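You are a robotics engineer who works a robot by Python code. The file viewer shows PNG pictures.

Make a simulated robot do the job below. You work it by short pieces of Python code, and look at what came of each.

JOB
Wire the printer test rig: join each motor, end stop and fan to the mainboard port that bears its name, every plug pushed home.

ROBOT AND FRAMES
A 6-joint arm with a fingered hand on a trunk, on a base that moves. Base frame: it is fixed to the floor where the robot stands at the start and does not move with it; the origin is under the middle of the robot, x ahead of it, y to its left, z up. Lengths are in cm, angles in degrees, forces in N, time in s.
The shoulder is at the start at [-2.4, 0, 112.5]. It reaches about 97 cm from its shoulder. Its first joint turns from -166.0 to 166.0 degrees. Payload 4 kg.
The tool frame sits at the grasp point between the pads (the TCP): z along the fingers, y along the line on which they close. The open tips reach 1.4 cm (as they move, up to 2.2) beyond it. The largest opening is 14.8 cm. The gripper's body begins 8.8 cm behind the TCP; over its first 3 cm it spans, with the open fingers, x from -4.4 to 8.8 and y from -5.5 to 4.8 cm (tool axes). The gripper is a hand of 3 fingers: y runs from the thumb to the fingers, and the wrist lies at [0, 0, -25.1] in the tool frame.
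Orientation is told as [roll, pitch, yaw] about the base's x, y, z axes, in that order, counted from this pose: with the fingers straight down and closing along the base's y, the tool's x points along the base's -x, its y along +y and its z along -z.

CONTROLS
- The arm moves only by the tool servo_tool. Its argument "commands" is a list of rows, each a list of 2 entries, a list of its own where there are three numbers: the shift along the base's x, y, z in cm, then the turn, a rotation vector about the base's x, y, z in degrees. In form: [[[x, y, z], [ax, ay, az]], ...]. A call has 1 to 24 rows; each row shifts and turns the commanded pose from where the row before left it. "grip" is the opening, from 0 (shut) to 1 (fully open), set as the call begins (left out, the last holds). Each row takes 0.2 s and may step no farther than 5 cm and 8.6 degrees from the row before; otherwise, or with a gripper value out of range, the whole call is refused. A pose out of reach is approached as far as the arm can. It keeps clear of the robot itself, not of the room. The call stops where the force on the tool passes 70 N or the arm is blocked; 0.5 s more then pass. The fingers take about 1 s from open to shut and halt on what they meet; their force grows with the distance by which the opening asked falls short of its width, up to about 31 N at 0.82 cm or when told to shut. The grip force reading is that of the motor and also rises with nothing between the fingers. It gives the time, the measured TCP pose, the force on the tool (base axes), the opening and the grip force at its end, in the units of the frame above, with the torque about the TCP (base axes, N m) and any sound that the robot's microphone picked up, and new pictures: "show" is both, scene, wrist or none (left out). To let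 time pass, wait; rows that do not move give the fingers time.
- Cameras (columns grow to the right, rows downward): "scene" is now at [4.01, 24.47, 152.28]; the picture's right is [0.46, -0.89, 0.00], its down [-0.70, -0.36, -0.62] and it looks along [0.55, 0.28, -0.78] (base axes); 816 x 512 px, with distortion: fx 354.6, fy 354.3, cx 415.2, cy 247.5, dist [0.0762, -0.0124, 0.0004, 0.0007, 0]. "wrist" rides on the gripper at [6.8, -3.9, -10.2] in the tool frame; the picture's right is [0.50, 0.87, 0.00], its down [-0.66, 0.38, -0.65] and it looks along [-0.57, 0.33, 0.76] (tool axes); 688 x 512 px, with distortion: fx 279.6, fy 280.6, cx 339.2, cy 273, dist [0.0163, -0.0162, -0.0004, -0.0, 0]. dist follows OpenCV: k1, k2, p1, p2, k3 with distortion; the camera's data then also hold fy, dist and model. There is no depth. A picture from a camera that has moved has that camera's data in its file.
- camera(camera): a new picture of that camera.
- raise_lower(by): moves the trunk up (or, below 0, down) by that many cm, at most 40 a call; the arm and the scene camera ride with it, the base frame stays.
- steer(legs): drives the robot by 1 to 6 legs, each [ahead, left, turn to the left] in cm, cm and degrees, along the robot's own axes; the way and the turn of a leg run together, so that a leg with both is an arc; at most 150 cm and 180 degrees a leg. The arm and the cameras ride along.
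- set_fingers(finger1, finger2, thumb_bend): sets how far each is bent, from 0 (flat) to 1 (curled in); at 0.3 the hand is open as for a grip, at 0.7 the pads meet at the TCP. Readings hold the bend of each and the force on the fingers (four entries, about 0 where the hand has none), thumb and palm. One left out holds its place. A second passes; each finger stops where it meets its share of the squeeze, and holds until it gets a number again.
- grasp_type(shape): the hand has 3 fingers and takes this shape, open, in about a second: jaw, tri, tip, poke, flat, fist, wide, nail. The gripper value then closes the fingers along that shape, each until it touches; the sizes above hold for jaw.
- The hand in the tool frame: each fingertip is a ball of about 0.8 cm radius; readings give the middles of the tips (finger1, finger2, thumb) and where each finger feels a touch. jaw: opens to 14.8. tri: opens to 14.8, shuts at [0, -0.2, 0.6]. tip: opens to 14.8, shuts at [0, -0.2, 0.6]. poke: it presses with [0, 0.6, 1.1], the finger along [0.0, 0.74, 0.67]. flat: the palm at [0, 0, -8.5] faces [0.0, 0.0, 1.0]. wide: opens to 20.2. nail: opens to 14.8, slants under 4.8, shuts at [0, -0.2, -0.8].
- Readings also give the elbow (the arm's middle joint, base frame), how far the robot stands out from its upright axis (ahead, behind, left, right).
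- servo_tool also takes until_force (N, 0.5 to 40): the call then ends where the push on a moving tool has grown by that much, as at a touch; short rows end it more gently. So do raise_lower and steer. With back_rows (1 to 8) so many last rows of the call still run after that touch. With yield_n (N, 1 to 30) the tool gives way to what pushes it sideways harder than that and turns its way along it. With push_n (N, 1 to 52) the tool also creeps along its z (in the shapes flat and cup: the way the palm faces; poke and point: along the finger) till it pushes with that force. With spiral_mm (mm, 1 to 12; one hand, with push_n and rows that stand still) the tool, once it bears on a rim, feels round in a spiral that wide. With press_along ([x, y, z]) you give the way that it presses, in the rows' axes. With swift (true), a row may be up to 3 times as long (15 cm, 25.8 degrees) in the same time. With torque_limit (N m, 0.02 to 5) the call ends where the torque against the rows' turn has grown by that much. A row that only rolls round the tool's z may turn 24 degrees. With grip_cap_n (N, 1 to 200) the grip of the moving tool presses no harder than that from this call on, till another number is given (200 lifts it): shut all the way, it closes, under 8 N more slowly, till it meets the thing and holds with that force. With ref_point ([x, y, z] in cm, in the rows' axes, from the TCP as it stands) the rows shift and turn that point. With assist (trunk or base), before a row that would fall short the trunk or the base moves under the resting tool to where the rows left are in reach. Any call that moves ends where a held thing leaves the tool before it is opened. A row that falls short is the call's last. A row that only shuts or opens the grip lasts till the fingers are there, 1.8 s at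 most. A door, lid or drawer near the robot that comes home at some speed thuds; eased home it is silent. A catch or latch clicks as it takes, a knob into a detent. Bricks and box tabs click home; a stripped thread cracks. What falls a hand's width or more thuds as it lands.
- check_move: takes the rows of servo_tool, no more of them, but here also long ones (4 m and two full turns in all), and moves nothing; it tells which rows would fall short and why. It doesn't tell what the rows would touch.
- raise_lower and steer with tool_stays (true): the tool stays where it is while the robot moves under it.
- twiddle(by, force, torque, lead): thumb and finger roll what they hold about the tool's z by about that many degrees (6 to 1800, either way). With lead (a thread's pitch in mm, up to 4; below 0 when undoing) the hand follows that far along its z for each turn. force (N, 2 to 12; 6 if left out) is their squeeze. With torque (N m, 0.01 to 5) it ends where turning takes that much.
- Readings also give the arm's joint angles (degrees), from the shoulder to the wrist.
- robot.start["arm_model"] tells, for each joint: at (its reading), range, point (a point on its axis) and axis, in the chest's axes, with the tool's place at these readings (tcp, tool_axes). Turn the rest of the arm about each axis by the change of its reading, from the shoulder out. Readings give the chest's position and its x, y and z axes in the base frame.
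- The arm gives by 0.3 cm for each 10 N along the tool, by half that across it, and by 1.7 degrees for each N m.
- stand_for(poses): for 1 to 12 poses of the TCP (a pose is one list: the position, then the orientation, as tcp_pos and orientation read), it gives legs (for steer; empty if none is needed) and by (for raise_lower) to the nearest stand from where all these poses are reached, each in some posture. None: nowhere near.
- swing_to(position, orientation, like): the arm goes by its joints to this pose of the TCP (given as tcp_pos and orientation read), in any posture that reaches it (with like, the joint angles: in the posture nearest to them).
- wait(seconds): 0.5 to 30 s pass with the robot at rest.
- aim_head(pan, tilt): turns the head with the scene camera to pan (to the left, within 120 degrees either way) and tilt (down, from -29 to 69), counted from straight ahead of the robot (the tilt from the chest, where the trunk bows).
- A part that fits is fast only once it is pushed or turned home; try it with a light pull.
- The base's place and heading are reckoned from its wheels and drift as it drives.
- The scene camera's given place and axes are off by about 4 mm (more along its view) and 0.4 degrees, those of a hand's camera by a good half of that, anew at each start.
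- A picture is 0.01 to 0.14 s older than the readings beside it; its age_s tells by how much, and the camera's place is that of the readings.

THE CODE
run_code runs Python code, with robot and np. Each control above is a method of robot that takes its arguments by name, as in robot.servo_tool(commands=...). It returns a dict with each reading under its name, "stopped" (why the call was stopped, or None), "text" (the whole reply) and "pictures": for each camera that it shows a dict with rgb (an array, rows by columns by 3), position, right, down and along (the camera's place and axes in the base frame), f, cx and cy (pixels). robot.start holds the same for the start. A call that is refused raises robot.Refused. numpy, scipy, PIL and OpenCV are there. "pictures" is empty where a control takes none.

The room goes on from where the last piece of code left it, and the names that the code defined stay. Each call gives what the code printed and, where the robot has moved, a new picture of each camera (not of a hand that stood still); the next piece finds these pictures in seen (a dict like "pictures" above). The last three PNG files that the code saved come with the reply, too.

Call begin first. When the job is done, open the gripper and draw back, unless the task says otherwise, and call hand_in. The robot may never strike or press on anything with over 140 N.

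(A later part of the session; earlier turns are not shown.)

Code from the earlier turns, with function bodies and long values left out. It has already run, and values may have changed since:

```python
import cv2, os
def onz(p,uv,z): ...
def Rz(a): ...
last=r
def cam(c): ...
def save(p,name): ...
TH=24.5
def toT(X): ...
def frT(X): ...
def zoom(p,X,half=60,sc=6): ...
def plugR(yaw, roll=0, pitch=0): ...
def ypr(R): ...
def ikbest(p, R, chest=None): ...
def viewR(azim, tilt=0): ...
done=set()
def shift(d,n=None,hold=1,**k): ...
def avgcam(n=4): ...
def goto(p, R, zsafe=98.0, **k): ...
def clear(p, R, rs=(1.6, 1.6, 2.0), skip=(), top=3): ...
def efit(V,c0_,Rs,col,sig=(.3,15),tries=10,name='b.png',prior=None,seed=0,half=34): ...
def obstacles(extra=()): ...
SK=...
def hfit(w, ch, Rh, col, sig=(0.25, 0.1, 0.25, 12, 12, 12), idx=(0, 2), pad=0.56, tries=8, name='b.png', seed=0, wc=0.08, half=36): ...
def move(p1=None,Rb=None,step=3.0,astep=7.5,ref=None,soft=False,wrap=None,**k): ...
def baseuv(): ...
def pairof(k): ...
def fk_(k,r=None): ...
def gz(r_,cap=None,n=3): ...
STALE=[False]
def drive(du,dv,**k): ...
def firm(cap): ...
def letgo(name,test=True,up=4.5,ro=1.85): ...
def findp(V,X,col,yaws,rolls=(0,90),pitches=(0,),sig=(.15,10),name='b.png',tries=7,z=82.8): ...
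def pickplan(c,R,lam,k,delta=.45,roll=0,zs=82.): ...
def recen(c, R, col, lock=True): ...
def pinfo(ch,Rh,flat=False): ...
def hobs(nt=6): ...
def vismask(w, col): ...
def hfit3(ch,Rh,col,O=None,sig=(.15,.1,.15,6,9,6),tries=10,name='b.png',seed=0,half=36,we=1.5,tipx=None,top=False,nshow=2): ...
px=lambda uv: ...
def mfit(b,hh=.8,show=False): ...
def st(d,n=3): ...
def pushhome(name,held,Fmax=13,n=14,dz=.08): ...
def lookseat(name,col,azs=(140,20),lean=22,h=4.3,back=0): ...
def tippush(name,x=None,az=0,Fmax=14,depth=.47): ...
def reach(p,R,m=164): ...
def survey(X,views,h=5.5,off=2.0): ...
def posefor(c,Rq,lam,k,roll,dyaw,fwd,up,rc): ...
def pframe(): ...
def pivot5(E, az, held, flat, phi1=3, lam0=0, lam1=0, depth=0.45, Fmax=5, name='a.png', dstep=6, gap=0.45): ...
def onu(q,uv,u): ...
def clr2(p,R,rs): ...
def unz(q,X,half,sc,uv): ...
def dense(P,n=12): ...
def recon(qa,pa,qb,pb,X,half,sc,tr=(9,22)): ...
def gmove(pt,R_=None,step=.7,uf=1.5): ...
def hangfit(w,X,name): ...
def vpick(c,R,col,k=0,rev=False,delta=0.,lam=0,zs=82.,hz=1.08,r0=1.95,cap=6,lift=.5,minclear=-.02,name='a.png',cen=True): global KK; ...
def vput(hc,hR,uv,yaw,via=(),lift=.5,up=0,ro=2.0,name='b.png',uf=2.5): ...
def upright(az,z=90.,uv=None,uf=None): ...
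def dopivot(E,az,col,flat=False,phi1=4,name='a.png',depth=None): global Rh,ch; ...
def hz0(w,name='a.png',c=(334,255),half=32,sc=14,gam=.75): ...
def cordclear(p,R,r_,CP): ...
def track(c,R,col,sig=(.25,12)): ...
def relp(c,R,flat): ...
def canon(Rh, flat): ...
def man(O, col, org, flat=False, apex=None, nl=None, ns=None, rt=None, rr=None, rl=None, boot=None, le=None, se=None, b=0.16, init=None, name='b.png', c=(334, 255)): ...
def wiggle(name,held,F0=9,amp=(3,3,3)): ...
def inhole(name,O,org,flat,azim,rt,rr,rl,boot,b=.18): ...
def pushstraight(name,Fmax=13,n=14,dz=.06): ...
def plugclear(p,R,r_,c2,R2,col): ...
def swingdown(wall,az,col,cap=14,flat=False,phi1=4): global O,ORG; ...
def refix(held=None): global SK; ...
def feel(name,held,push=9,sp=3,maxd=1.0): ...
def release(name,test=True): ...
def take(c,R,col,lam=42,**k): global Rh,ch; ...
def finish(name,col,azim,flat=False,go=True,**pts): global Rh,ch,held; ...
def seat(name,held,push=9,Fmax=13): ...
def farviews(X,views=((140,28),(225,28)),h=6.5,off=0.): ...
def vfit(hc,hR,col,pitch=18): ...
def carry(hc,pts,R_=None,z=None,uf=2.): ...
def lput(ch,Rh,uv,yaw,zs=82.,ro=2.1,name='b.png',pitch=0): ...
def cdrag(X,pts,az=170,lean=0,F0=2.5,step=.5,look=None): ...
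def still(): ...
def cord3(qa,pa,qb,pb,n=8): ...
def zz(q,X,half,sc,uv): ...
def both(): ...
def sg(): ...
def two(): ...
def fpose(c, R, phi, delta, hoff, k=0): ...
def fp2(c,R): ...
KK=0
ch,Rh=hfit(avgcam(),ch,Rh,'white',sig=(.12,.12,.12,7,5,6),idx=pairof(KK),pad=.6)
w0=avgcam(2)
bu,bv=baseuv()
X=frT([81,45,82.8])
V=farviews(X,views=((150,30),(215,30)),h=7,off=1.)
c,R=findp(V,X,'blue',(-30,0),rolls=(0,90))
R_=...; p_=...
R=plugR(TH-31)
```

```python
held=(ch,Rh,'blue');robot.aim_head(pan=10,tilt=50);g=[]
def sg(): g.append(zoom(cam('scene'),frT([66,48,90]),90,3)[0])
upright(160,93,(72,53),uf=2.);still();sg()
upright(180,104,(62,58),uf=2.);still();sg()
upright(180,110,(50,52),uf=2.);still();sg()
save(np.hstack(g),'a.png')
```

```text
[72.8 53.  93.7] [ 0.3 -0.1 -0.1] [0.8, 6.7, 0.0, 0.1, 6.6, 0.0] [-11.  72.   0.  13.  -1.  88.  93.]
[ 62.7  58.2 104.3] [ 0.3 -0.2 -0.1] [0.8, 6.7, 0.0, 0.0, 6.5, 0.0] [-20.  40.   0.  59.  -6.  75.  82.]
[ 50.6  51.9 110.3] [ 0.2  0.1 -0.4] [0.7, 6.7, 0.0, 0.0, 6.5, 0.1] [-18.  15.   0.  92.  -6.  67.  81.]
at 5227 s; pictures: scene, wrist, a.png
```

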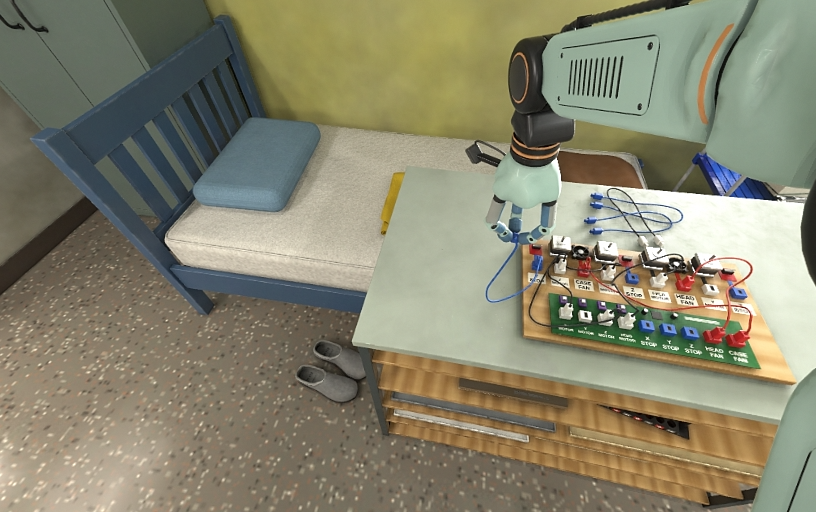

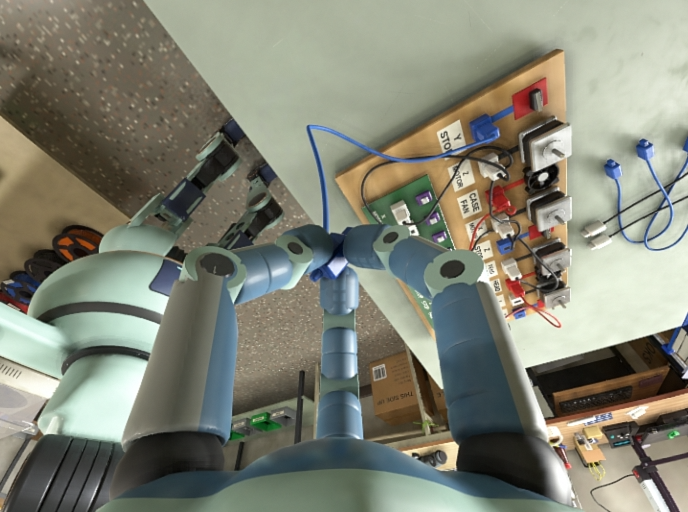

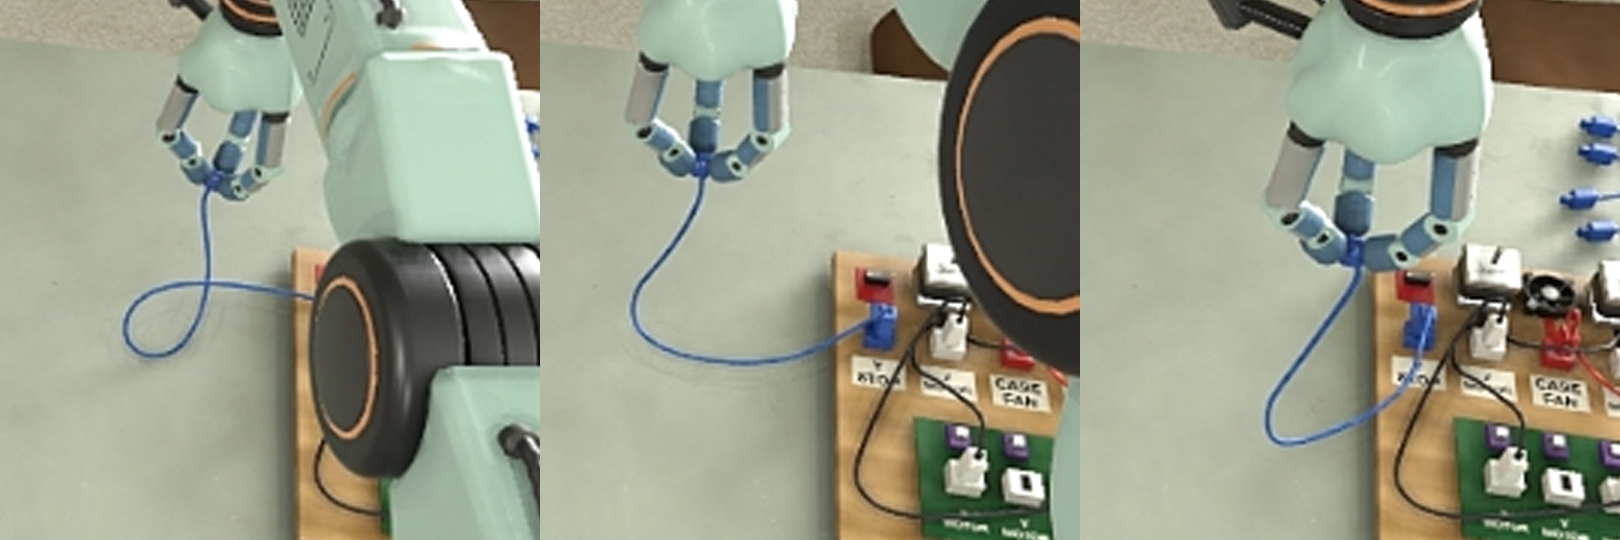

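```python
g=[]
def sg(): g.append(zoom(cam('scene'),frT([57,28,86]),100,3)[0][100:500])
upright(180,112,(54,34),uf=2.);still();drive(0,-12,tool_stays=True);sg()
upright(180,104,(55,20),uf=2.);still();sg()
upright(180,93,(51,16),uf=2.);still();sg();fk_(0)
save(np.hstack(g),'a.png');ch,Rh=hfit(avgcam(),ch,Rh,'blue',sig=(.12,.12,.12,7,5,6),idx=pairof(KK),pad=.6);print(np.round(pinfo(ch,Rh),2));held=(ch,Rh,'blue');w=refix(held);print(STALE,SK['pYS'].round(2))
```

```text
[ 54.4  34.2 112.5] [-0.1 -0.1 -0.1] [0.7, 6.7, 0.0, 0.0, 6.7, 0.0] [ 3. 16.  0. 86. -4. 70. 58.]
base [ 4.34 25.33] 25.0 None
[ 55.8  20.  104.3] [-0.2  0.1  0.1] [0.7, 6.7, 0.0, 0.0, 6.9, 0.0] [ 5. 22.  0. 91. -4. 60. 57.]
[51.8 16.3 93.5] [-0.   0.1 -0.1] [2.3, 3.9, 0.1, 0.0, 3.6, 0.0] [  9.  26.   0. 104.  -4.  42.  53.]
tips [[1.12, -0.07, 0.47], [-0.66, 1.16, 0.49], [-0.65, -1.23, 0.59]] touch [[0.87, -0.13, 1.17], [-0.63, 0.65, 0.52], [-0.69, -0.5, 0.48]] ff [2.3, 3.9, 3.6] gf 4.9 F [-0.   0.1 -0.1]
-19.8 {'c': [-0.45, -0.03, 1.09], 'phi': 52.0, 'yaw': -1.2, 'roll': -4.1}
-17.6 {'c': [-0.33, 0.01, 1.09], 'phi': 43.3, 'yaw': 1.0, 'roll': -2.0}
-17.4 {'c': [-0.34, 0.02, 1.07], 'phi': 45.8, 'yaw': -2.0, 'roll': -3.2}
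pinch in plug [[-0.55, -1.21, 0.26], [-0.44, 1.18, 0.35]]
[ 0.5   0.31 52.07]
[False] [53.15 16.93 85.66]
at 5252 s; pictures: scene, wrist, a.png, b.png
```

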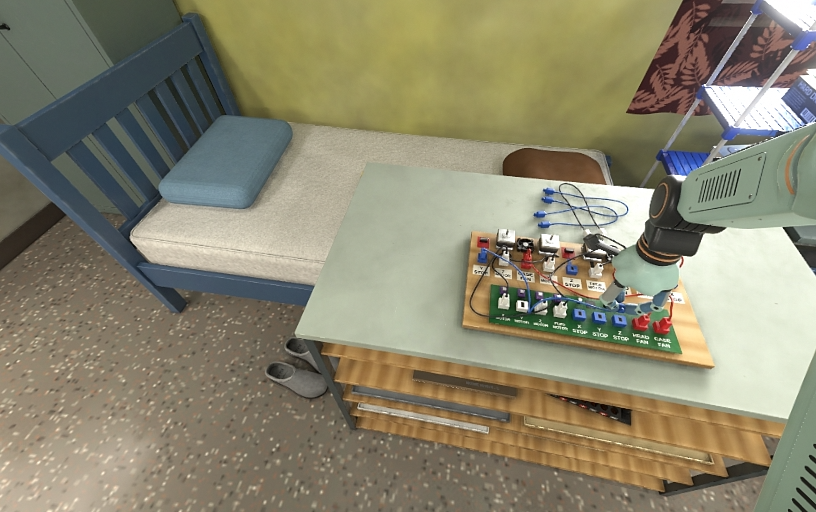

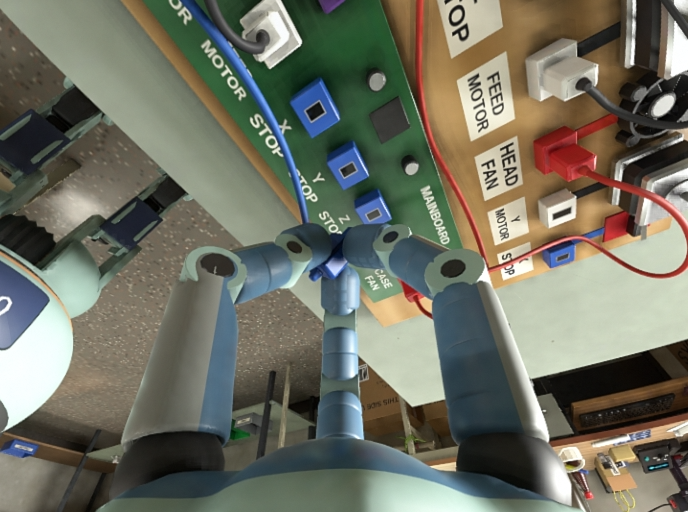

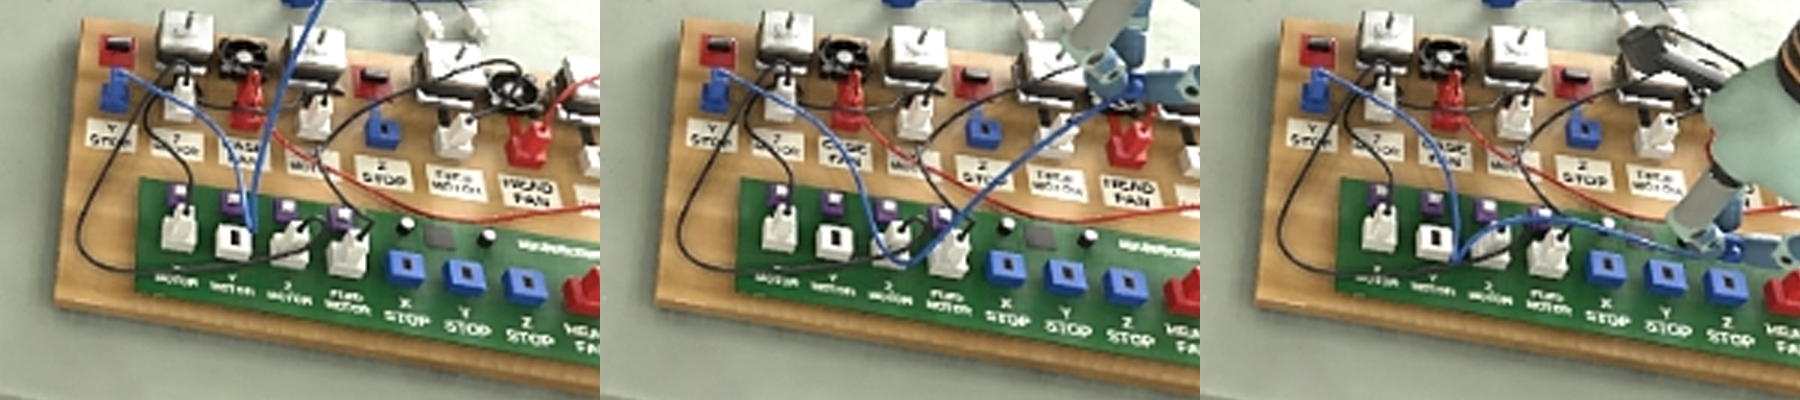

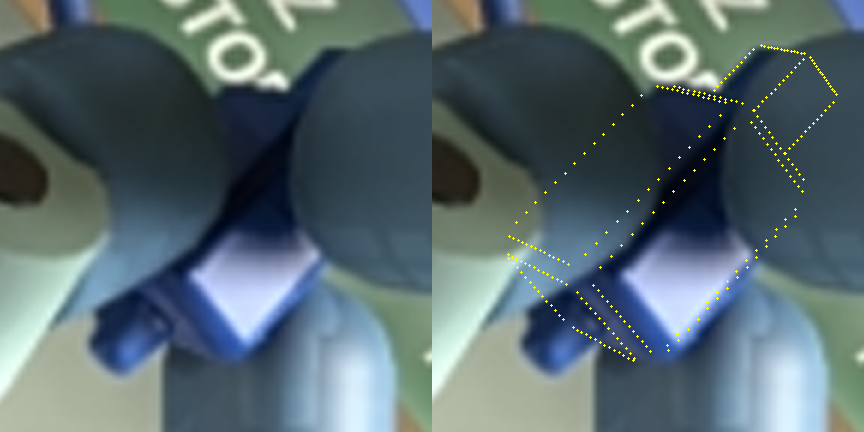

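```python
swingdown('pYS',180,'blue',cap=12)
```

```text
delta,hoff,phi 0.5 0.31 52
wall at 1.93 nominal 1.91 height 0.84 0.98
[(0.2, 0.1, 3.7, 1.1), (0.8, -0.1, 5.0, 1.2), (0.7, -0.1, 4.6, 1.0), (1.1, -0.2, 5.7, 0.8), (1.3, -0.1, 5.6, 1.0), (1.1, -0.4, 5.6, 0.8), (1.0, 0.2, 5.5, 0.9), (1.3, 0.1, 5.5, 0.7), (1.1, 0.1, 5.7, 0.8)]
tips [[0.57, -0.03, 0.33], [-0.33, 1.27, 0.56], [-0.66, -1.04, 0.54]] touch [[-0.09, -0.03, 0.42], [-0.33, 0.77, 0.59], [-0.54, -0.52, 0.63]] ff [1.3, 5.5, 5.3] gf 5.1 F [-0.3 -0.1  0.4]
-12.9 {'c': [-0.67, 0.11, 1.14], 'phi': 1.7, 'yaw': -0.3, 'roll': -7.8}
-12.5 {'c': [-0.78, 0.11, 1.14], 'phi': -4.8, 'yaw': 0.4, 'roll': -6.4}
-12.1 {'c': [-0.79, 0.15, 1.22], 'phi': -4.0, 'yaw': 1.3, 'roll': -9.4}
pinch in plug [[-0.58, -1.19, 0.2], [-0.6, 1.14, 0.19]]
tips [[0.49, 0.02, 0.37], [-0.32, 1.29, 0.65], [-0.66, -1.04, 0.54]] touch [[-0.09, 0.09, 0.44], [-0.48, 0.67, 0.58], [-0.53, -0.55, 0.63]] ff [4.6, 8.2, 8.4] gf 8.3 F [-0.   0.  -0.1]
[[-0.07, 0.05, 0.41], [-0.41, 0.71, 0.59], [-0.52, -0.54, 0.62]] [[0.49, 0.02, 0.37], [-0.32, 1.29, 0.65], [-0.66, -1.04, 0.54]] [4.5 8.3 8.4]
at 5278 s; pictures: scene, wrist, c.png, b.png, a.png
```

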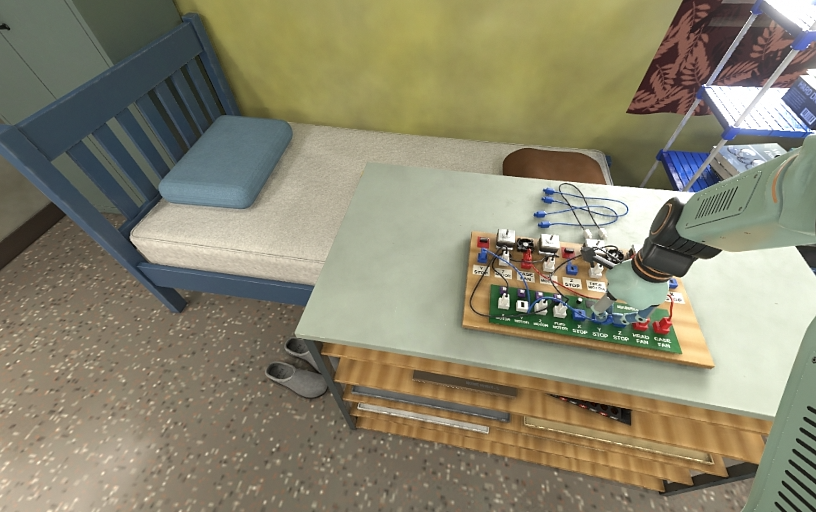

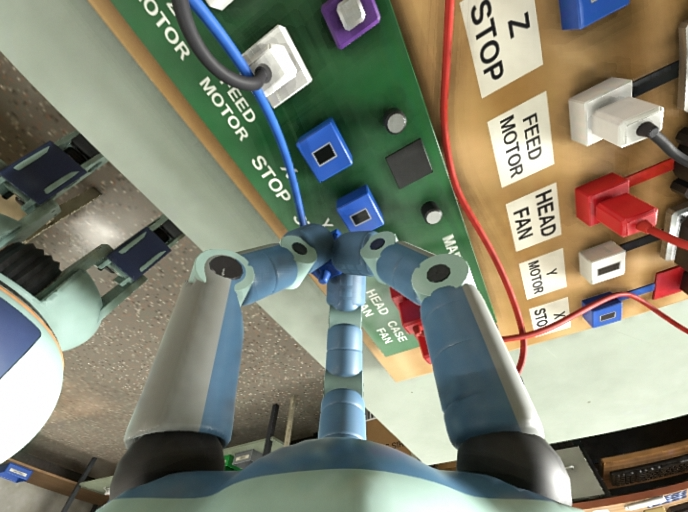

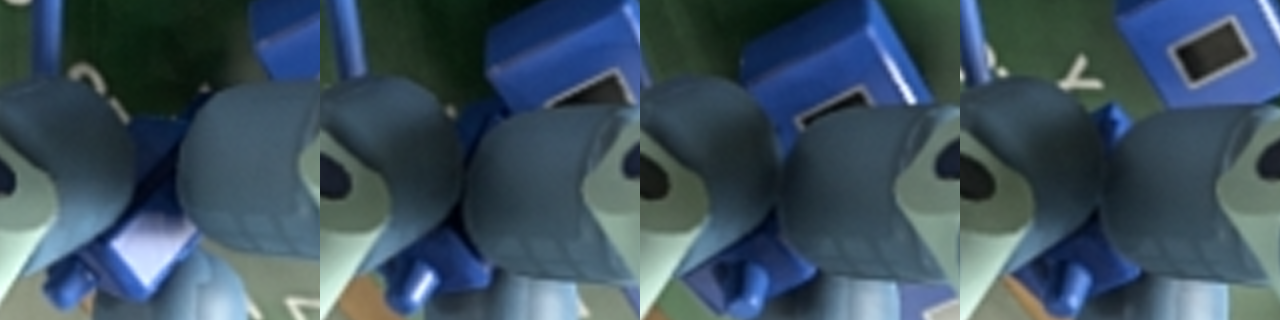

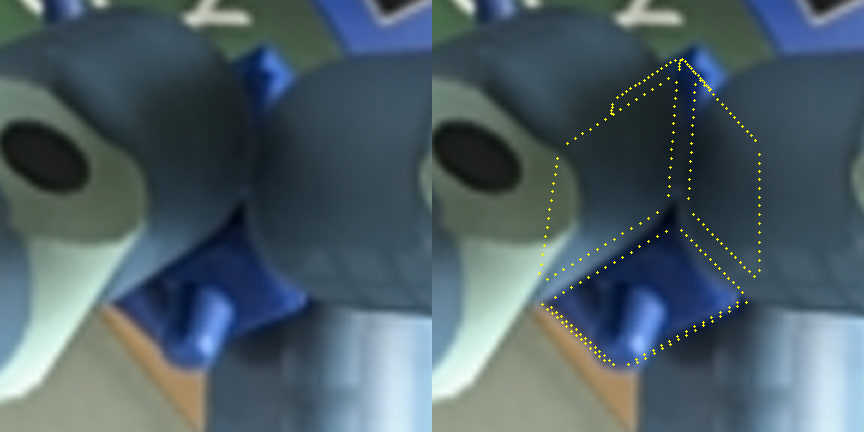

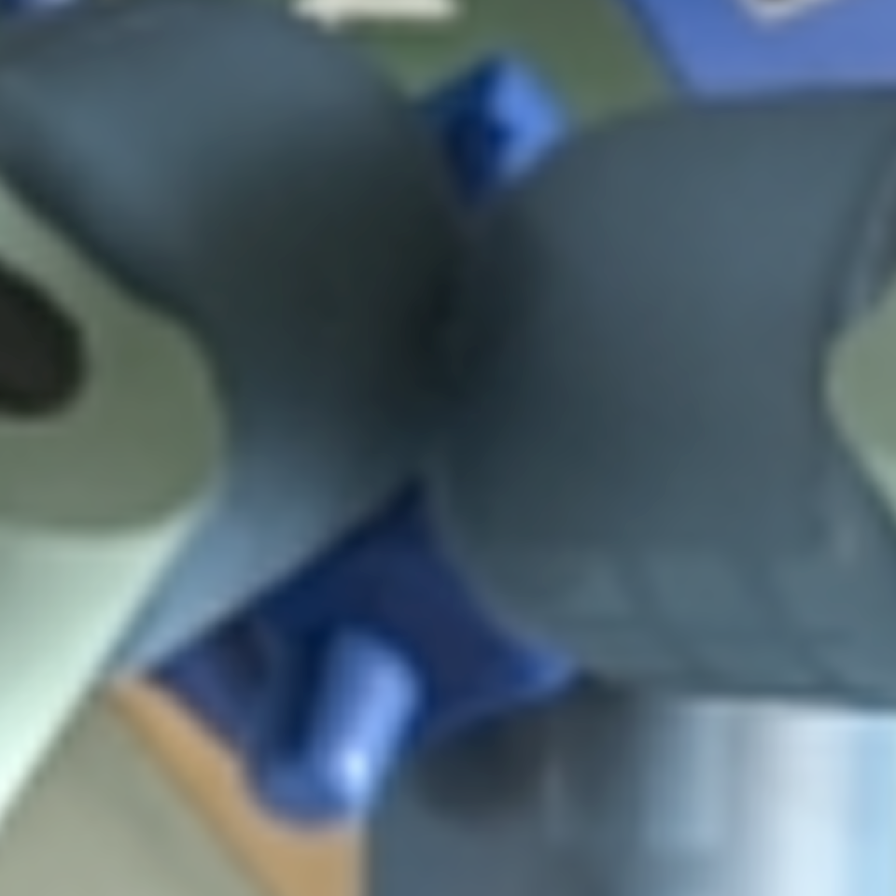

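```python
finish('pYS','blue',0,go=False,apex=(502,53),nl=(422,105),ns=(567,124),rr=(535,665),boot=(360,675),le=(432,720),se=(215,728))
```

```text
3.7 {'c': [-0.71, 0.16, 1.28], 'phi': 11.0, 'yaw': -1.6, 'roll': -12.4} tip [-0.36  0.1   3.09] T [[-0.73, -0.04, 0.8], [-0.63, -0.61, 0.3], [-0.59, 0.62, 0.46]] sd [0.03 0.02 0.05 0.8  0.81 2.98] [-0.3, 0.2, 1.1, -0.1, -1.9, -0.9, 0.0, 0.5, 0.5, -0.3, 0.3, 0.6, -0.1, -0.1, -0.0, 0.6, -0.3, -0.1, -0.3]
[(1.43, 'pXS', 'th0'), (1.71, 'pZS', 'f20'), (1.91, 'pcb', 'f10')] [(1.15, 'pXS', 'th0'), (1.44, 'pZS', 'f20'), (1.67, 'pcb', 'f10')]
tip-hole [-0.01 -0.01  0.28] tilt [ 0.1 -0.2] twist -0.3 F [0.1 0.2 0.2]
at 5285 s; pictures: scene, wrist, c.png, b.png
```

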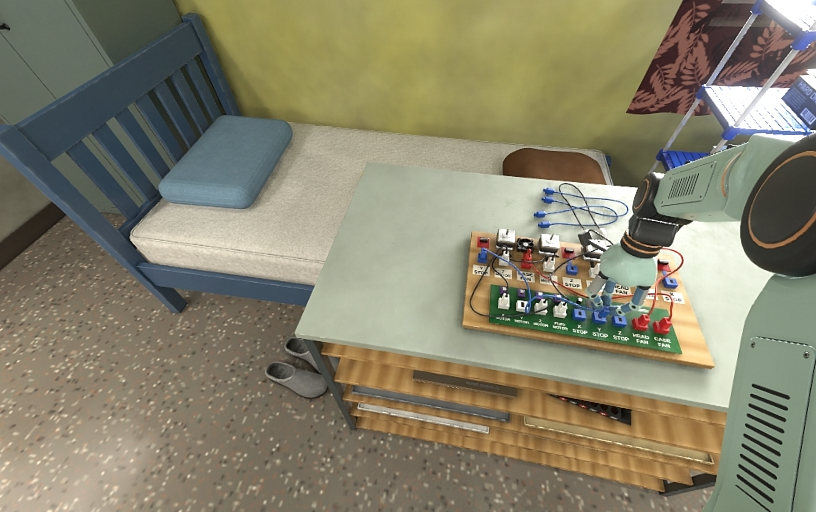

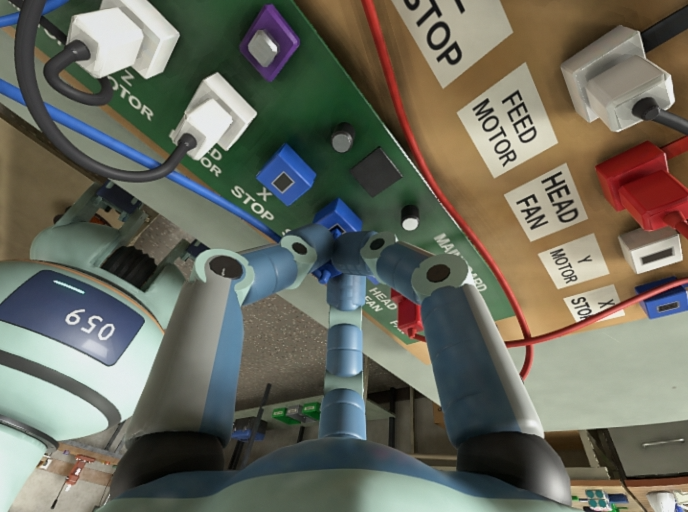

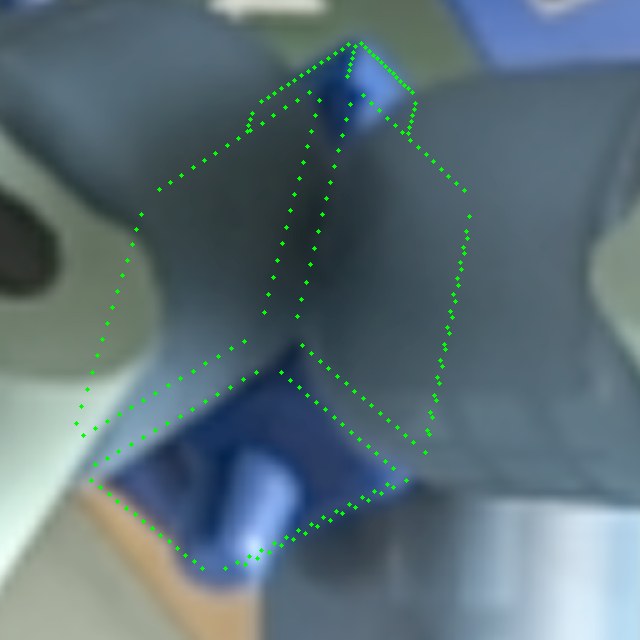

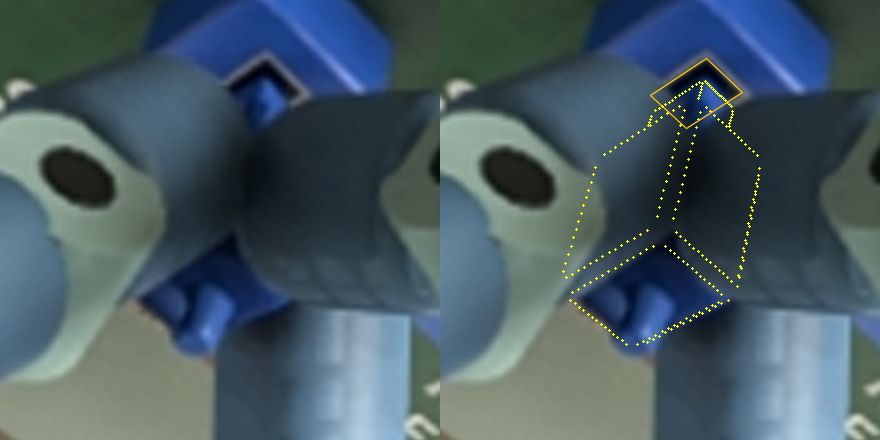

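```python
firm(13);print(seat('pYS',held))
```

```text
tips [[0.49, 0.02, 0.37], [-0.32, 1.29, 0.65], [-0.66, -1.04, 0.54]] touch [[-0.02, 0.08, 0.37], [-0.42, 0.67, 0.61], [-0.45, -0.49, 0.71]] ff [4.6, 8.4, 8.7] gf 9.3 F [-0.  -0.  -0.1]
touch [-0.01  0.    0.01] [-0.  -0.6  1.8]
['heard: snap', 'stopped in row 4: it sank and bears again, or is held from two sides; the commanded pose is now the measured one']
after [ 0.09  0.1  -0.67] [ 0.2 -0.4  2.2]
tips [[0.41, -0.11, 0.21], [-0.21, 1.24, 0.59], [-0.54, -0.87, 0.64]] touch [[-0.1, -0.01, 0.42], [-0.32, 0.73, 0.6], [-0.5, -0.4, 0.61]] ff [7.4, 11.1, 12.3] gf 10.9 F [ 0.2 -0.4  2.2]
True
at 5299 s; pictures: scene, wrist, a.png
```

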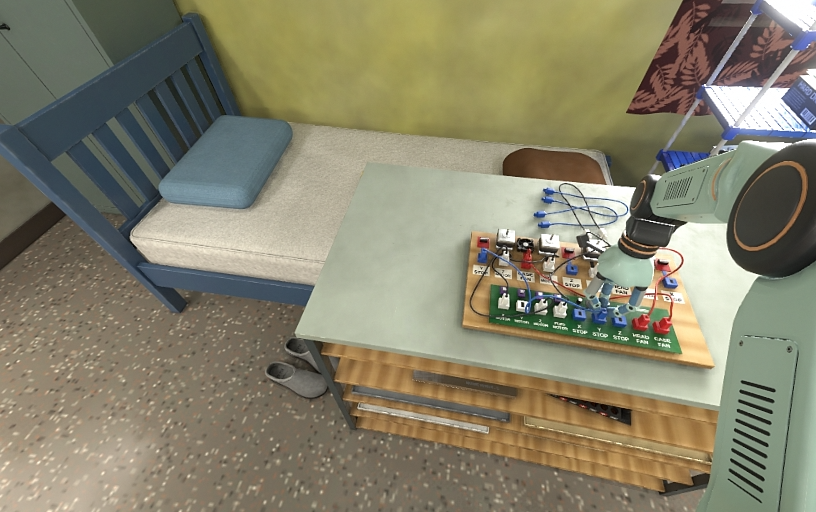

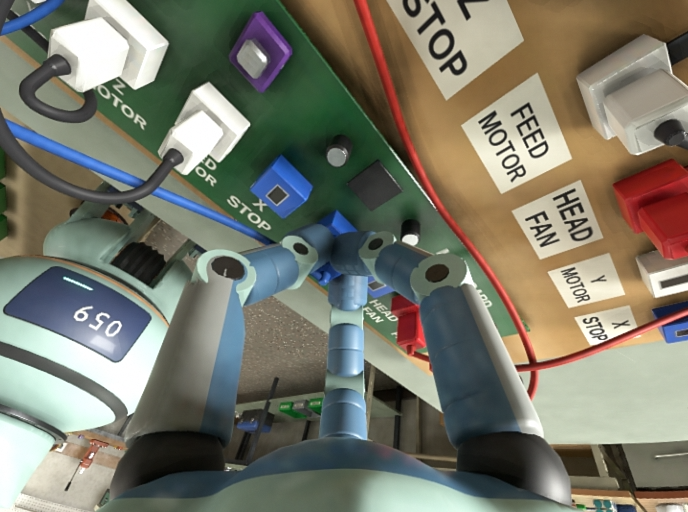

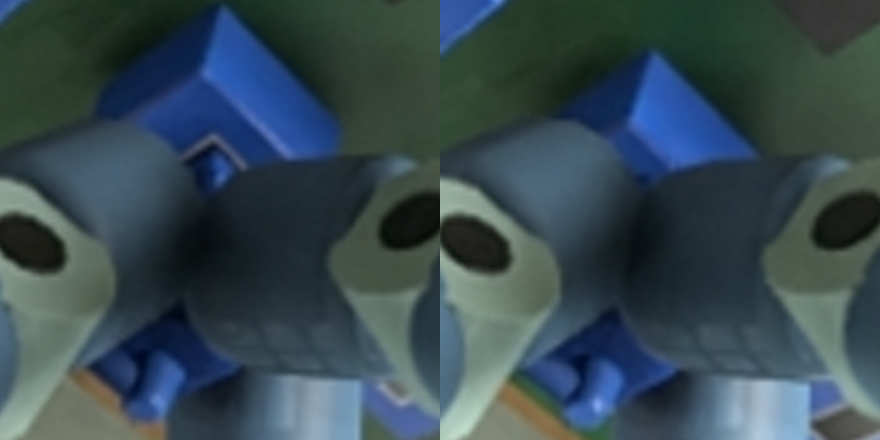

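```python
print(release('pYS'),len(done));shift([0,0,6],n=4)
move(frT([66,18,102]),viewR(180,15));bu,bv=baseuv();drive(9.6-bu,14-bv)
V=[]
for az,X in ((180,[86,16,95]),(150,[88,13,92]),(210,[92,17,92])):
    Rv=viewR(az,32);p_=frT(X)
    if reach(p_,Rv): goto(p_,Rv);V.append(avgcam(3))
    else: print('skip',az,ikbest(p_,Rv))
for q,n in zip(V,('a.png','b.png','c.png')): save(cv2.resize(q['rgb'][:300],None,fx=2.3,fy=2.3,interpolation=cv2.INTER_CUBIC),n)
```

```text
push [-0.5  1.2  5.7] []
pull [-0.9  0.6 -1.8] []
tips [[1.78, 0.01, 0.57], [-0.99, 1.67, 0.62], [-0.93, -1.51, 0.58]] touch [] ff [0.1, 0.1, 0.0] gf 0.1 F [-0.2 -0.1 -0.1]
up None [0.1, 0.0, 0.0, 0.1, 0.1, 0.1]
True 12
base [ 9.68 14.02] 24.4 None
skip 210 (array([  3.,  81.,   0.,   3.,  19.,  62., -97.]), False)
at 5322 s; pictures: scene, wrist, a.png, b.png
```

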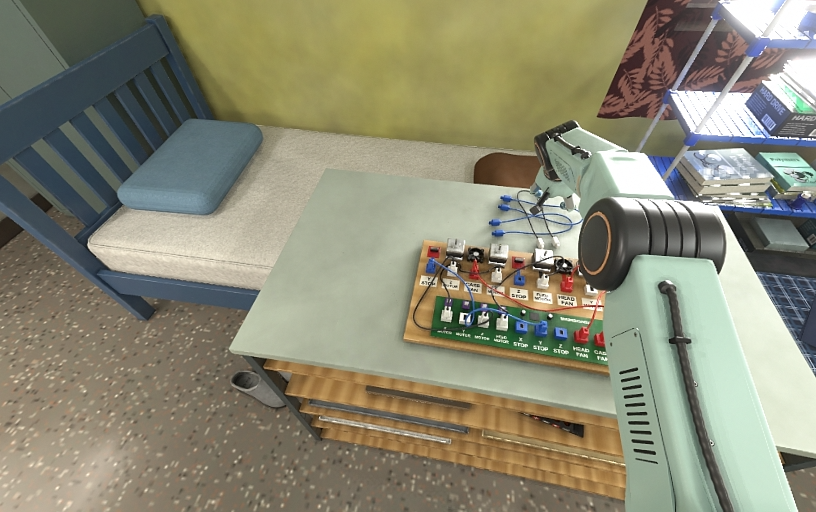

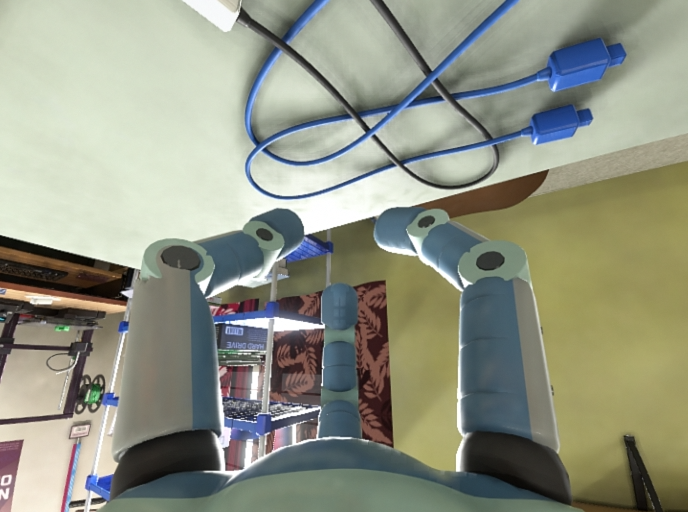

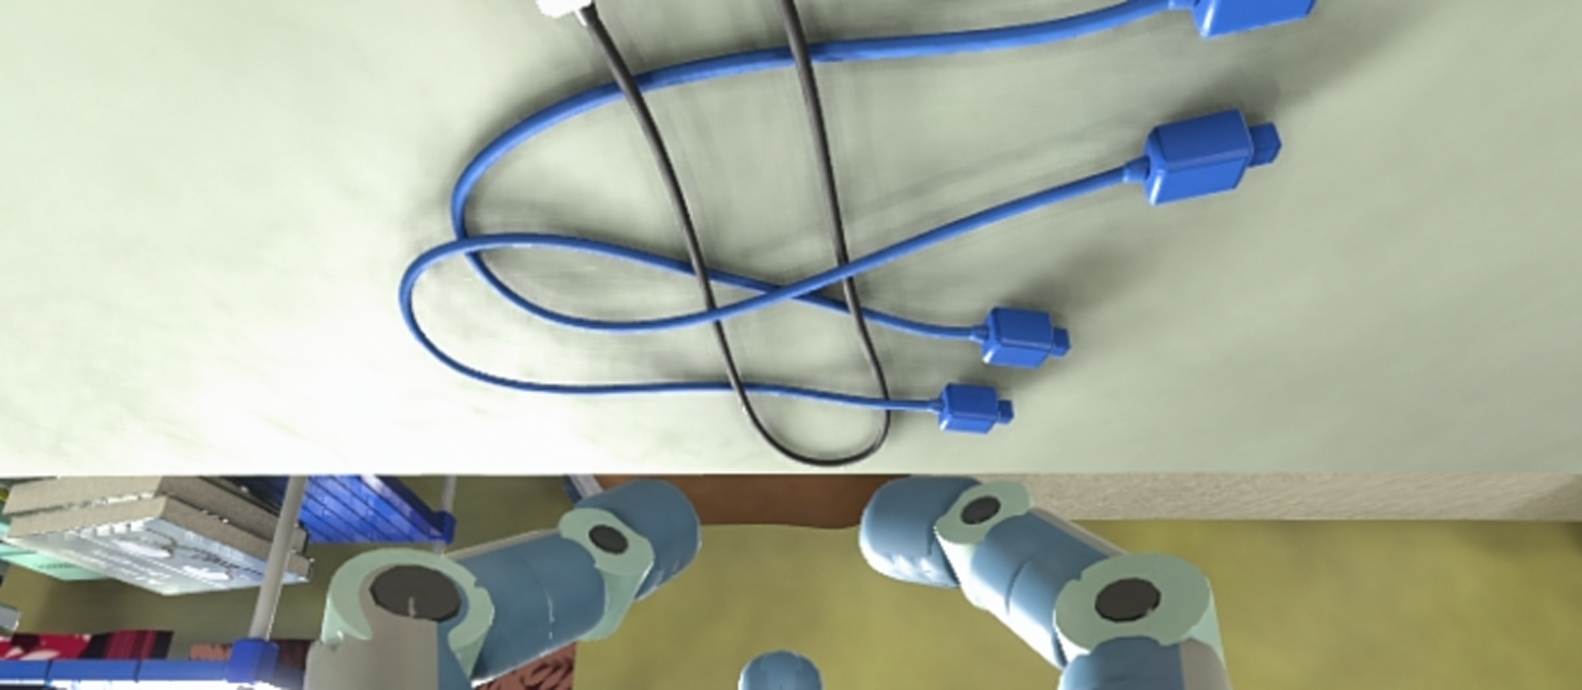

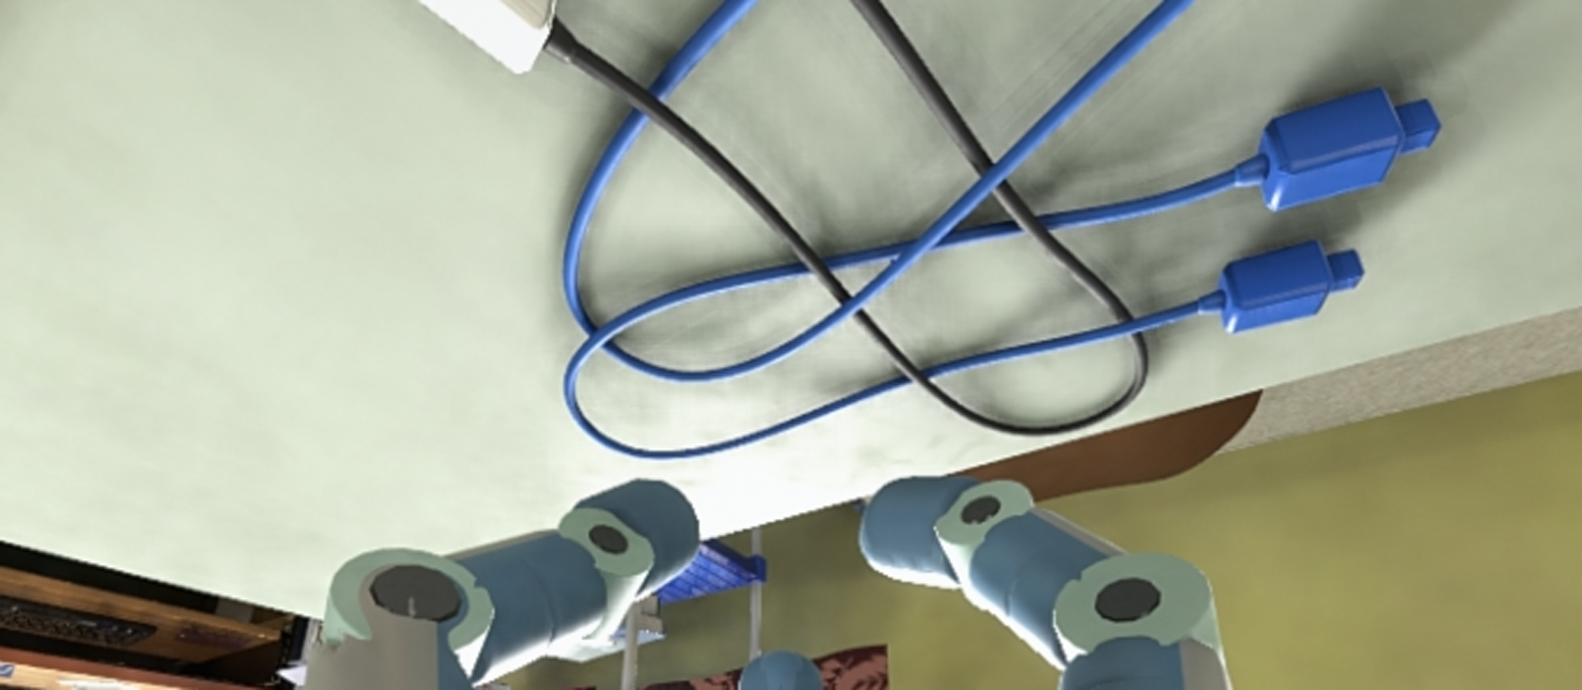

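```python
w1=V[0];print([toT(onz(w1,np.array(q)/2.3,z)).round(1).tolist() for q,z in (((1200,158),82.8),((1018,337),82.8),((968,408),82.8),((465,245),82.5),((405,295),82.2),((828,462),82.2),((847,270),82.8),((712,314),82.6),((887,404),82.6),((738,387),82.5),((630,88),82.5),((800,55),82.5))])
X2=onz(w1,np.array([1200,158])/2.3,82.8);V=farviews(X2+frT([-1,0,0]),views=((150,25),(205,25)),h=8,off=1.5)
c,R=findp(V,X2,'blue',(100,),rolls=(0,90));print(toT(c).round(2),ypr(R).round());P2=(c,R)
X1=X2+frT([-3.7,-1,0]);P1=efit(V,X1,[plugR(TH+95,r_) for r_ in (0,90)],'blue',sig=(.3,10),tries=8,name='c.png',half=28);print(toT(P1[0]).round(2),ypr(P1[1]).round())
save(cv2.resize(V[0]['rgb'],None,fx=2,fy=2,interpolation=cv2.INTER_CUBIC),'a.png')
```

```text
[[85.3, 26.9, 82.8], [91.6, 24.5, 82.8], [95.6, 23.9, 82.8], [88.3, 6.7, 82.5], [90.5, 3.6, 82.2], [100.6, 18.6, 82.2], [88.8, 18.2, 82.8], [90.9, 13.8, 82.6], [95.6, 20.6, 82.6], [94.7, 14.5, 82.5], [84.0, 12.5, 82.5], [83.3, 16.6, 82.5]]
efit [(-113, [85.28, 26.79, 82.83], [105.0, -2.0, -4.0]), (-112, [85.29, 26.79, 82.83], [106.0, -1.0, -4.0]), (-112, [85.31, 26.79, 82.81], [106.0, -1.0, -5.0])]
[85.28 26.79 82.83] [105.  -2.  -4.]
efit [(-136, [81.44, 25.81, 82.79], [105.0, -2.0, -2.0]), (-135, [81.43, 25.8, 82.8], [104.0, -0.0, -2.0]), (-135, [81.43, 25.79, 82.8], [104.0, 1.0, -2.0])]
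[81.44 25.81 82.79] [105.  -2.  -2.]
at 5325 s; pictures: scene, wrist, b.png, c.png, a.png
```

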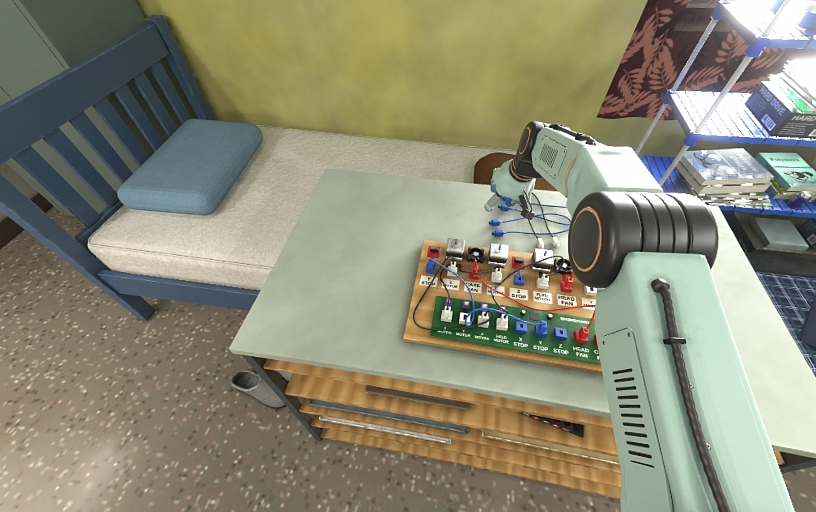

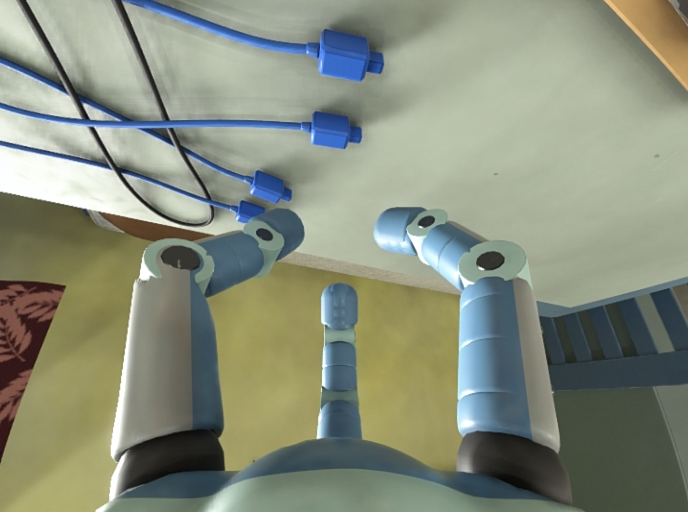

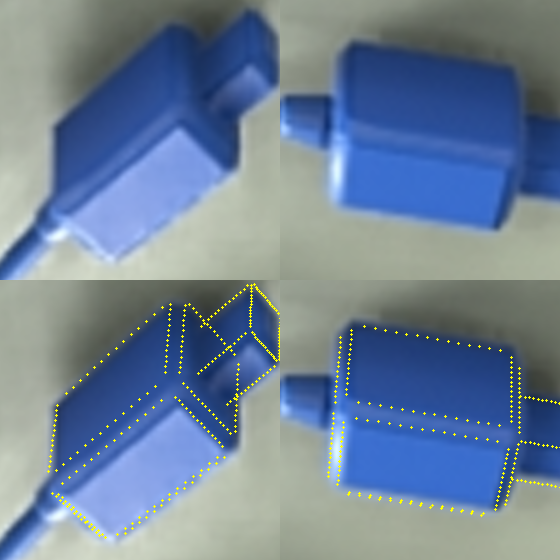

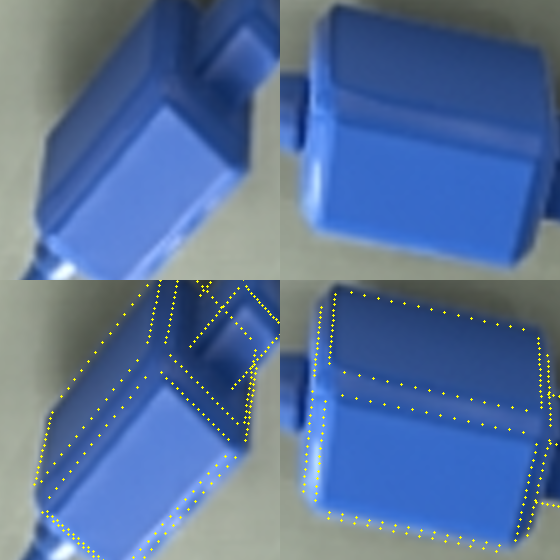

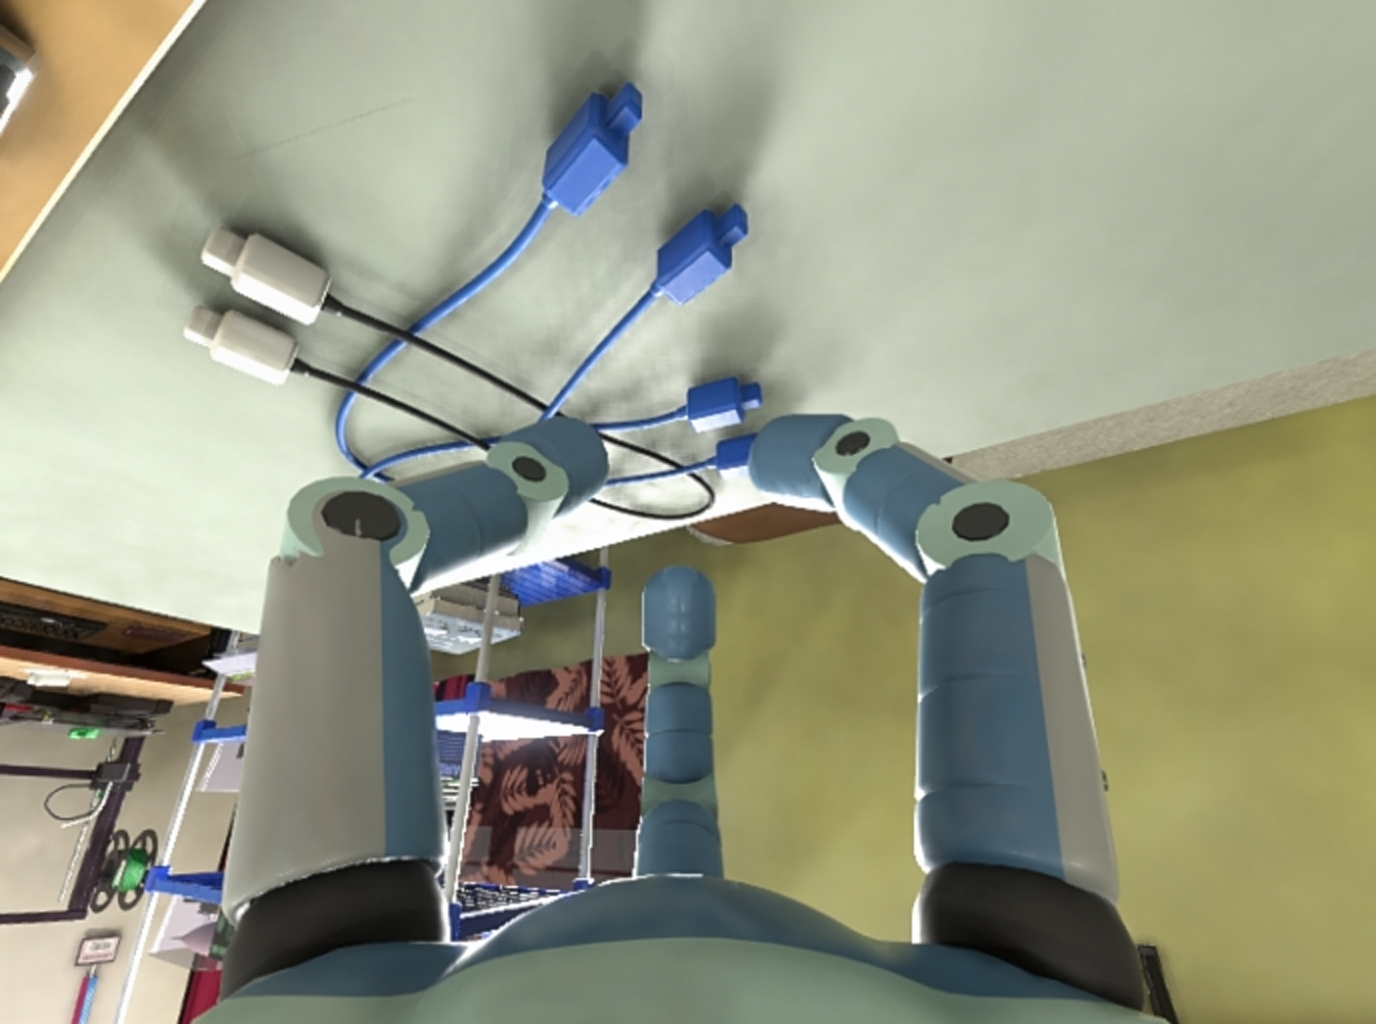

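```python
def fingerR(az,lean,j): return viewR(az,lean)@Rz({0:-60,2:60,1:180}[j])
def arcpts(c,R,y1,side=1,al=3.1,lat=1.15,z=82.95,n=None):
    y0=ypr(R)[0];B_=toT(c-R[:,0]*1.55);f=lambda y,l:np.r_[B_[:2]+al*np.array([np.cos(np.radians(y)),np.sin(np.radians(y))])+side*l*np.array([-np.sin(np.radians(y)),np.cos(np.radians(y))]),z]
    return [f(y0,lat+.5)]+[f(y,lat) for y in np.linspace(y0,y1,n or int(abs(y1-y0)/12)+2)]
pts=arcpts(*P2,12);print(np.round(pts,1).tolist())
gz(2.8,200);FT=np.array(last['fingertips'])
for az,ln in ((150,34),(155,38),(165,34)):
  for j in (0,2):
    Rn=fingerR(az,ln,j);ps=[frT(q)-Rn@FT[j] for q in (pts[0],pts[-1])];print(az,ln,j,[ikbest(q,Rn) for q in ps],clear(ps[0],Rn,(2.8,)*3,top=2),plugclear(ps[0],Rn,2.8,*P1,'blue'))
```

```text
[[83.3, 27.8, 83.0], [83.8, 28.0, 83.0], [84.3, 28.3, 83.0], [85.0, 28.5, 83.0], [85.7, 28.6, 83.0], [86.3, 28.5, 83.0], [87.0, 28.3, 83.0], [87.6, 28.0, 83.0], [88.1, 27.6, 83.0], [88.5, 27.1, 83.0]]
150 34 0 [(array([-17.,  65.,   0.,  49., -41.,  41., -46.]), True), (array([-15.,  83.,   0.,  11., -29.,  56., -64.]), False)] [(-0.01, 'table', 'f10'), (0.78, 'dXMshaft', 'cam')] (0.63, 1)
150 34 2 [(array([-17.,  65.,   0.,  49., -41.,  42.,  74.]), True), (array([-15.,  78.,   0.,  22., -32.,  52.,  59.]), False)] [(0.01, 'table', 'th0'), (3.14, 'board', 'th7')] (0.68, 25)
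155 38 0 [(array([-17.,  62.,   0.,  57., -52.,  34., -40.]), True), (array([-15.,  75.,   0.,  29., -37.,  44., -59.]), True)] [(-0.01, 'table', 'f10'), (0.14, 'dXMshaft', 'cam')] (0.56, 1)
155 38 2 [(array([-17.,  62.,   0.,  57., -51.,  34.,  80.]), True), (array([-15.,  75.,   0.,  28., -37.,  44.,  61.]), True)] [(0.01, 'table', 'th0'), (2.69, 'board', 'th7')] (0.62, 25)
165 34 0 [(array([-15.,  61.,   0.,  58., -39.,  29., -61.]), True), (array([-13.,  74.,   0.,  29., -26.,  41., -77.]), True)] [(-0.01, 'table', 'f10'), (2.11, 'dXMshaft', 'cam')] (0.35, 2)
165 34 2 [(array([-15.,  61.,   0.,  57., -39.,  29.,  59.]), True), (array([-13.,  74.,   0.,  29., -26.,  41.,  43.]), True)] [(0.01, 'table', 'th0'), (2.72, 'board', 'th7')] (0.4, 26)
at 5326 s; pictures: scene, wrist
```

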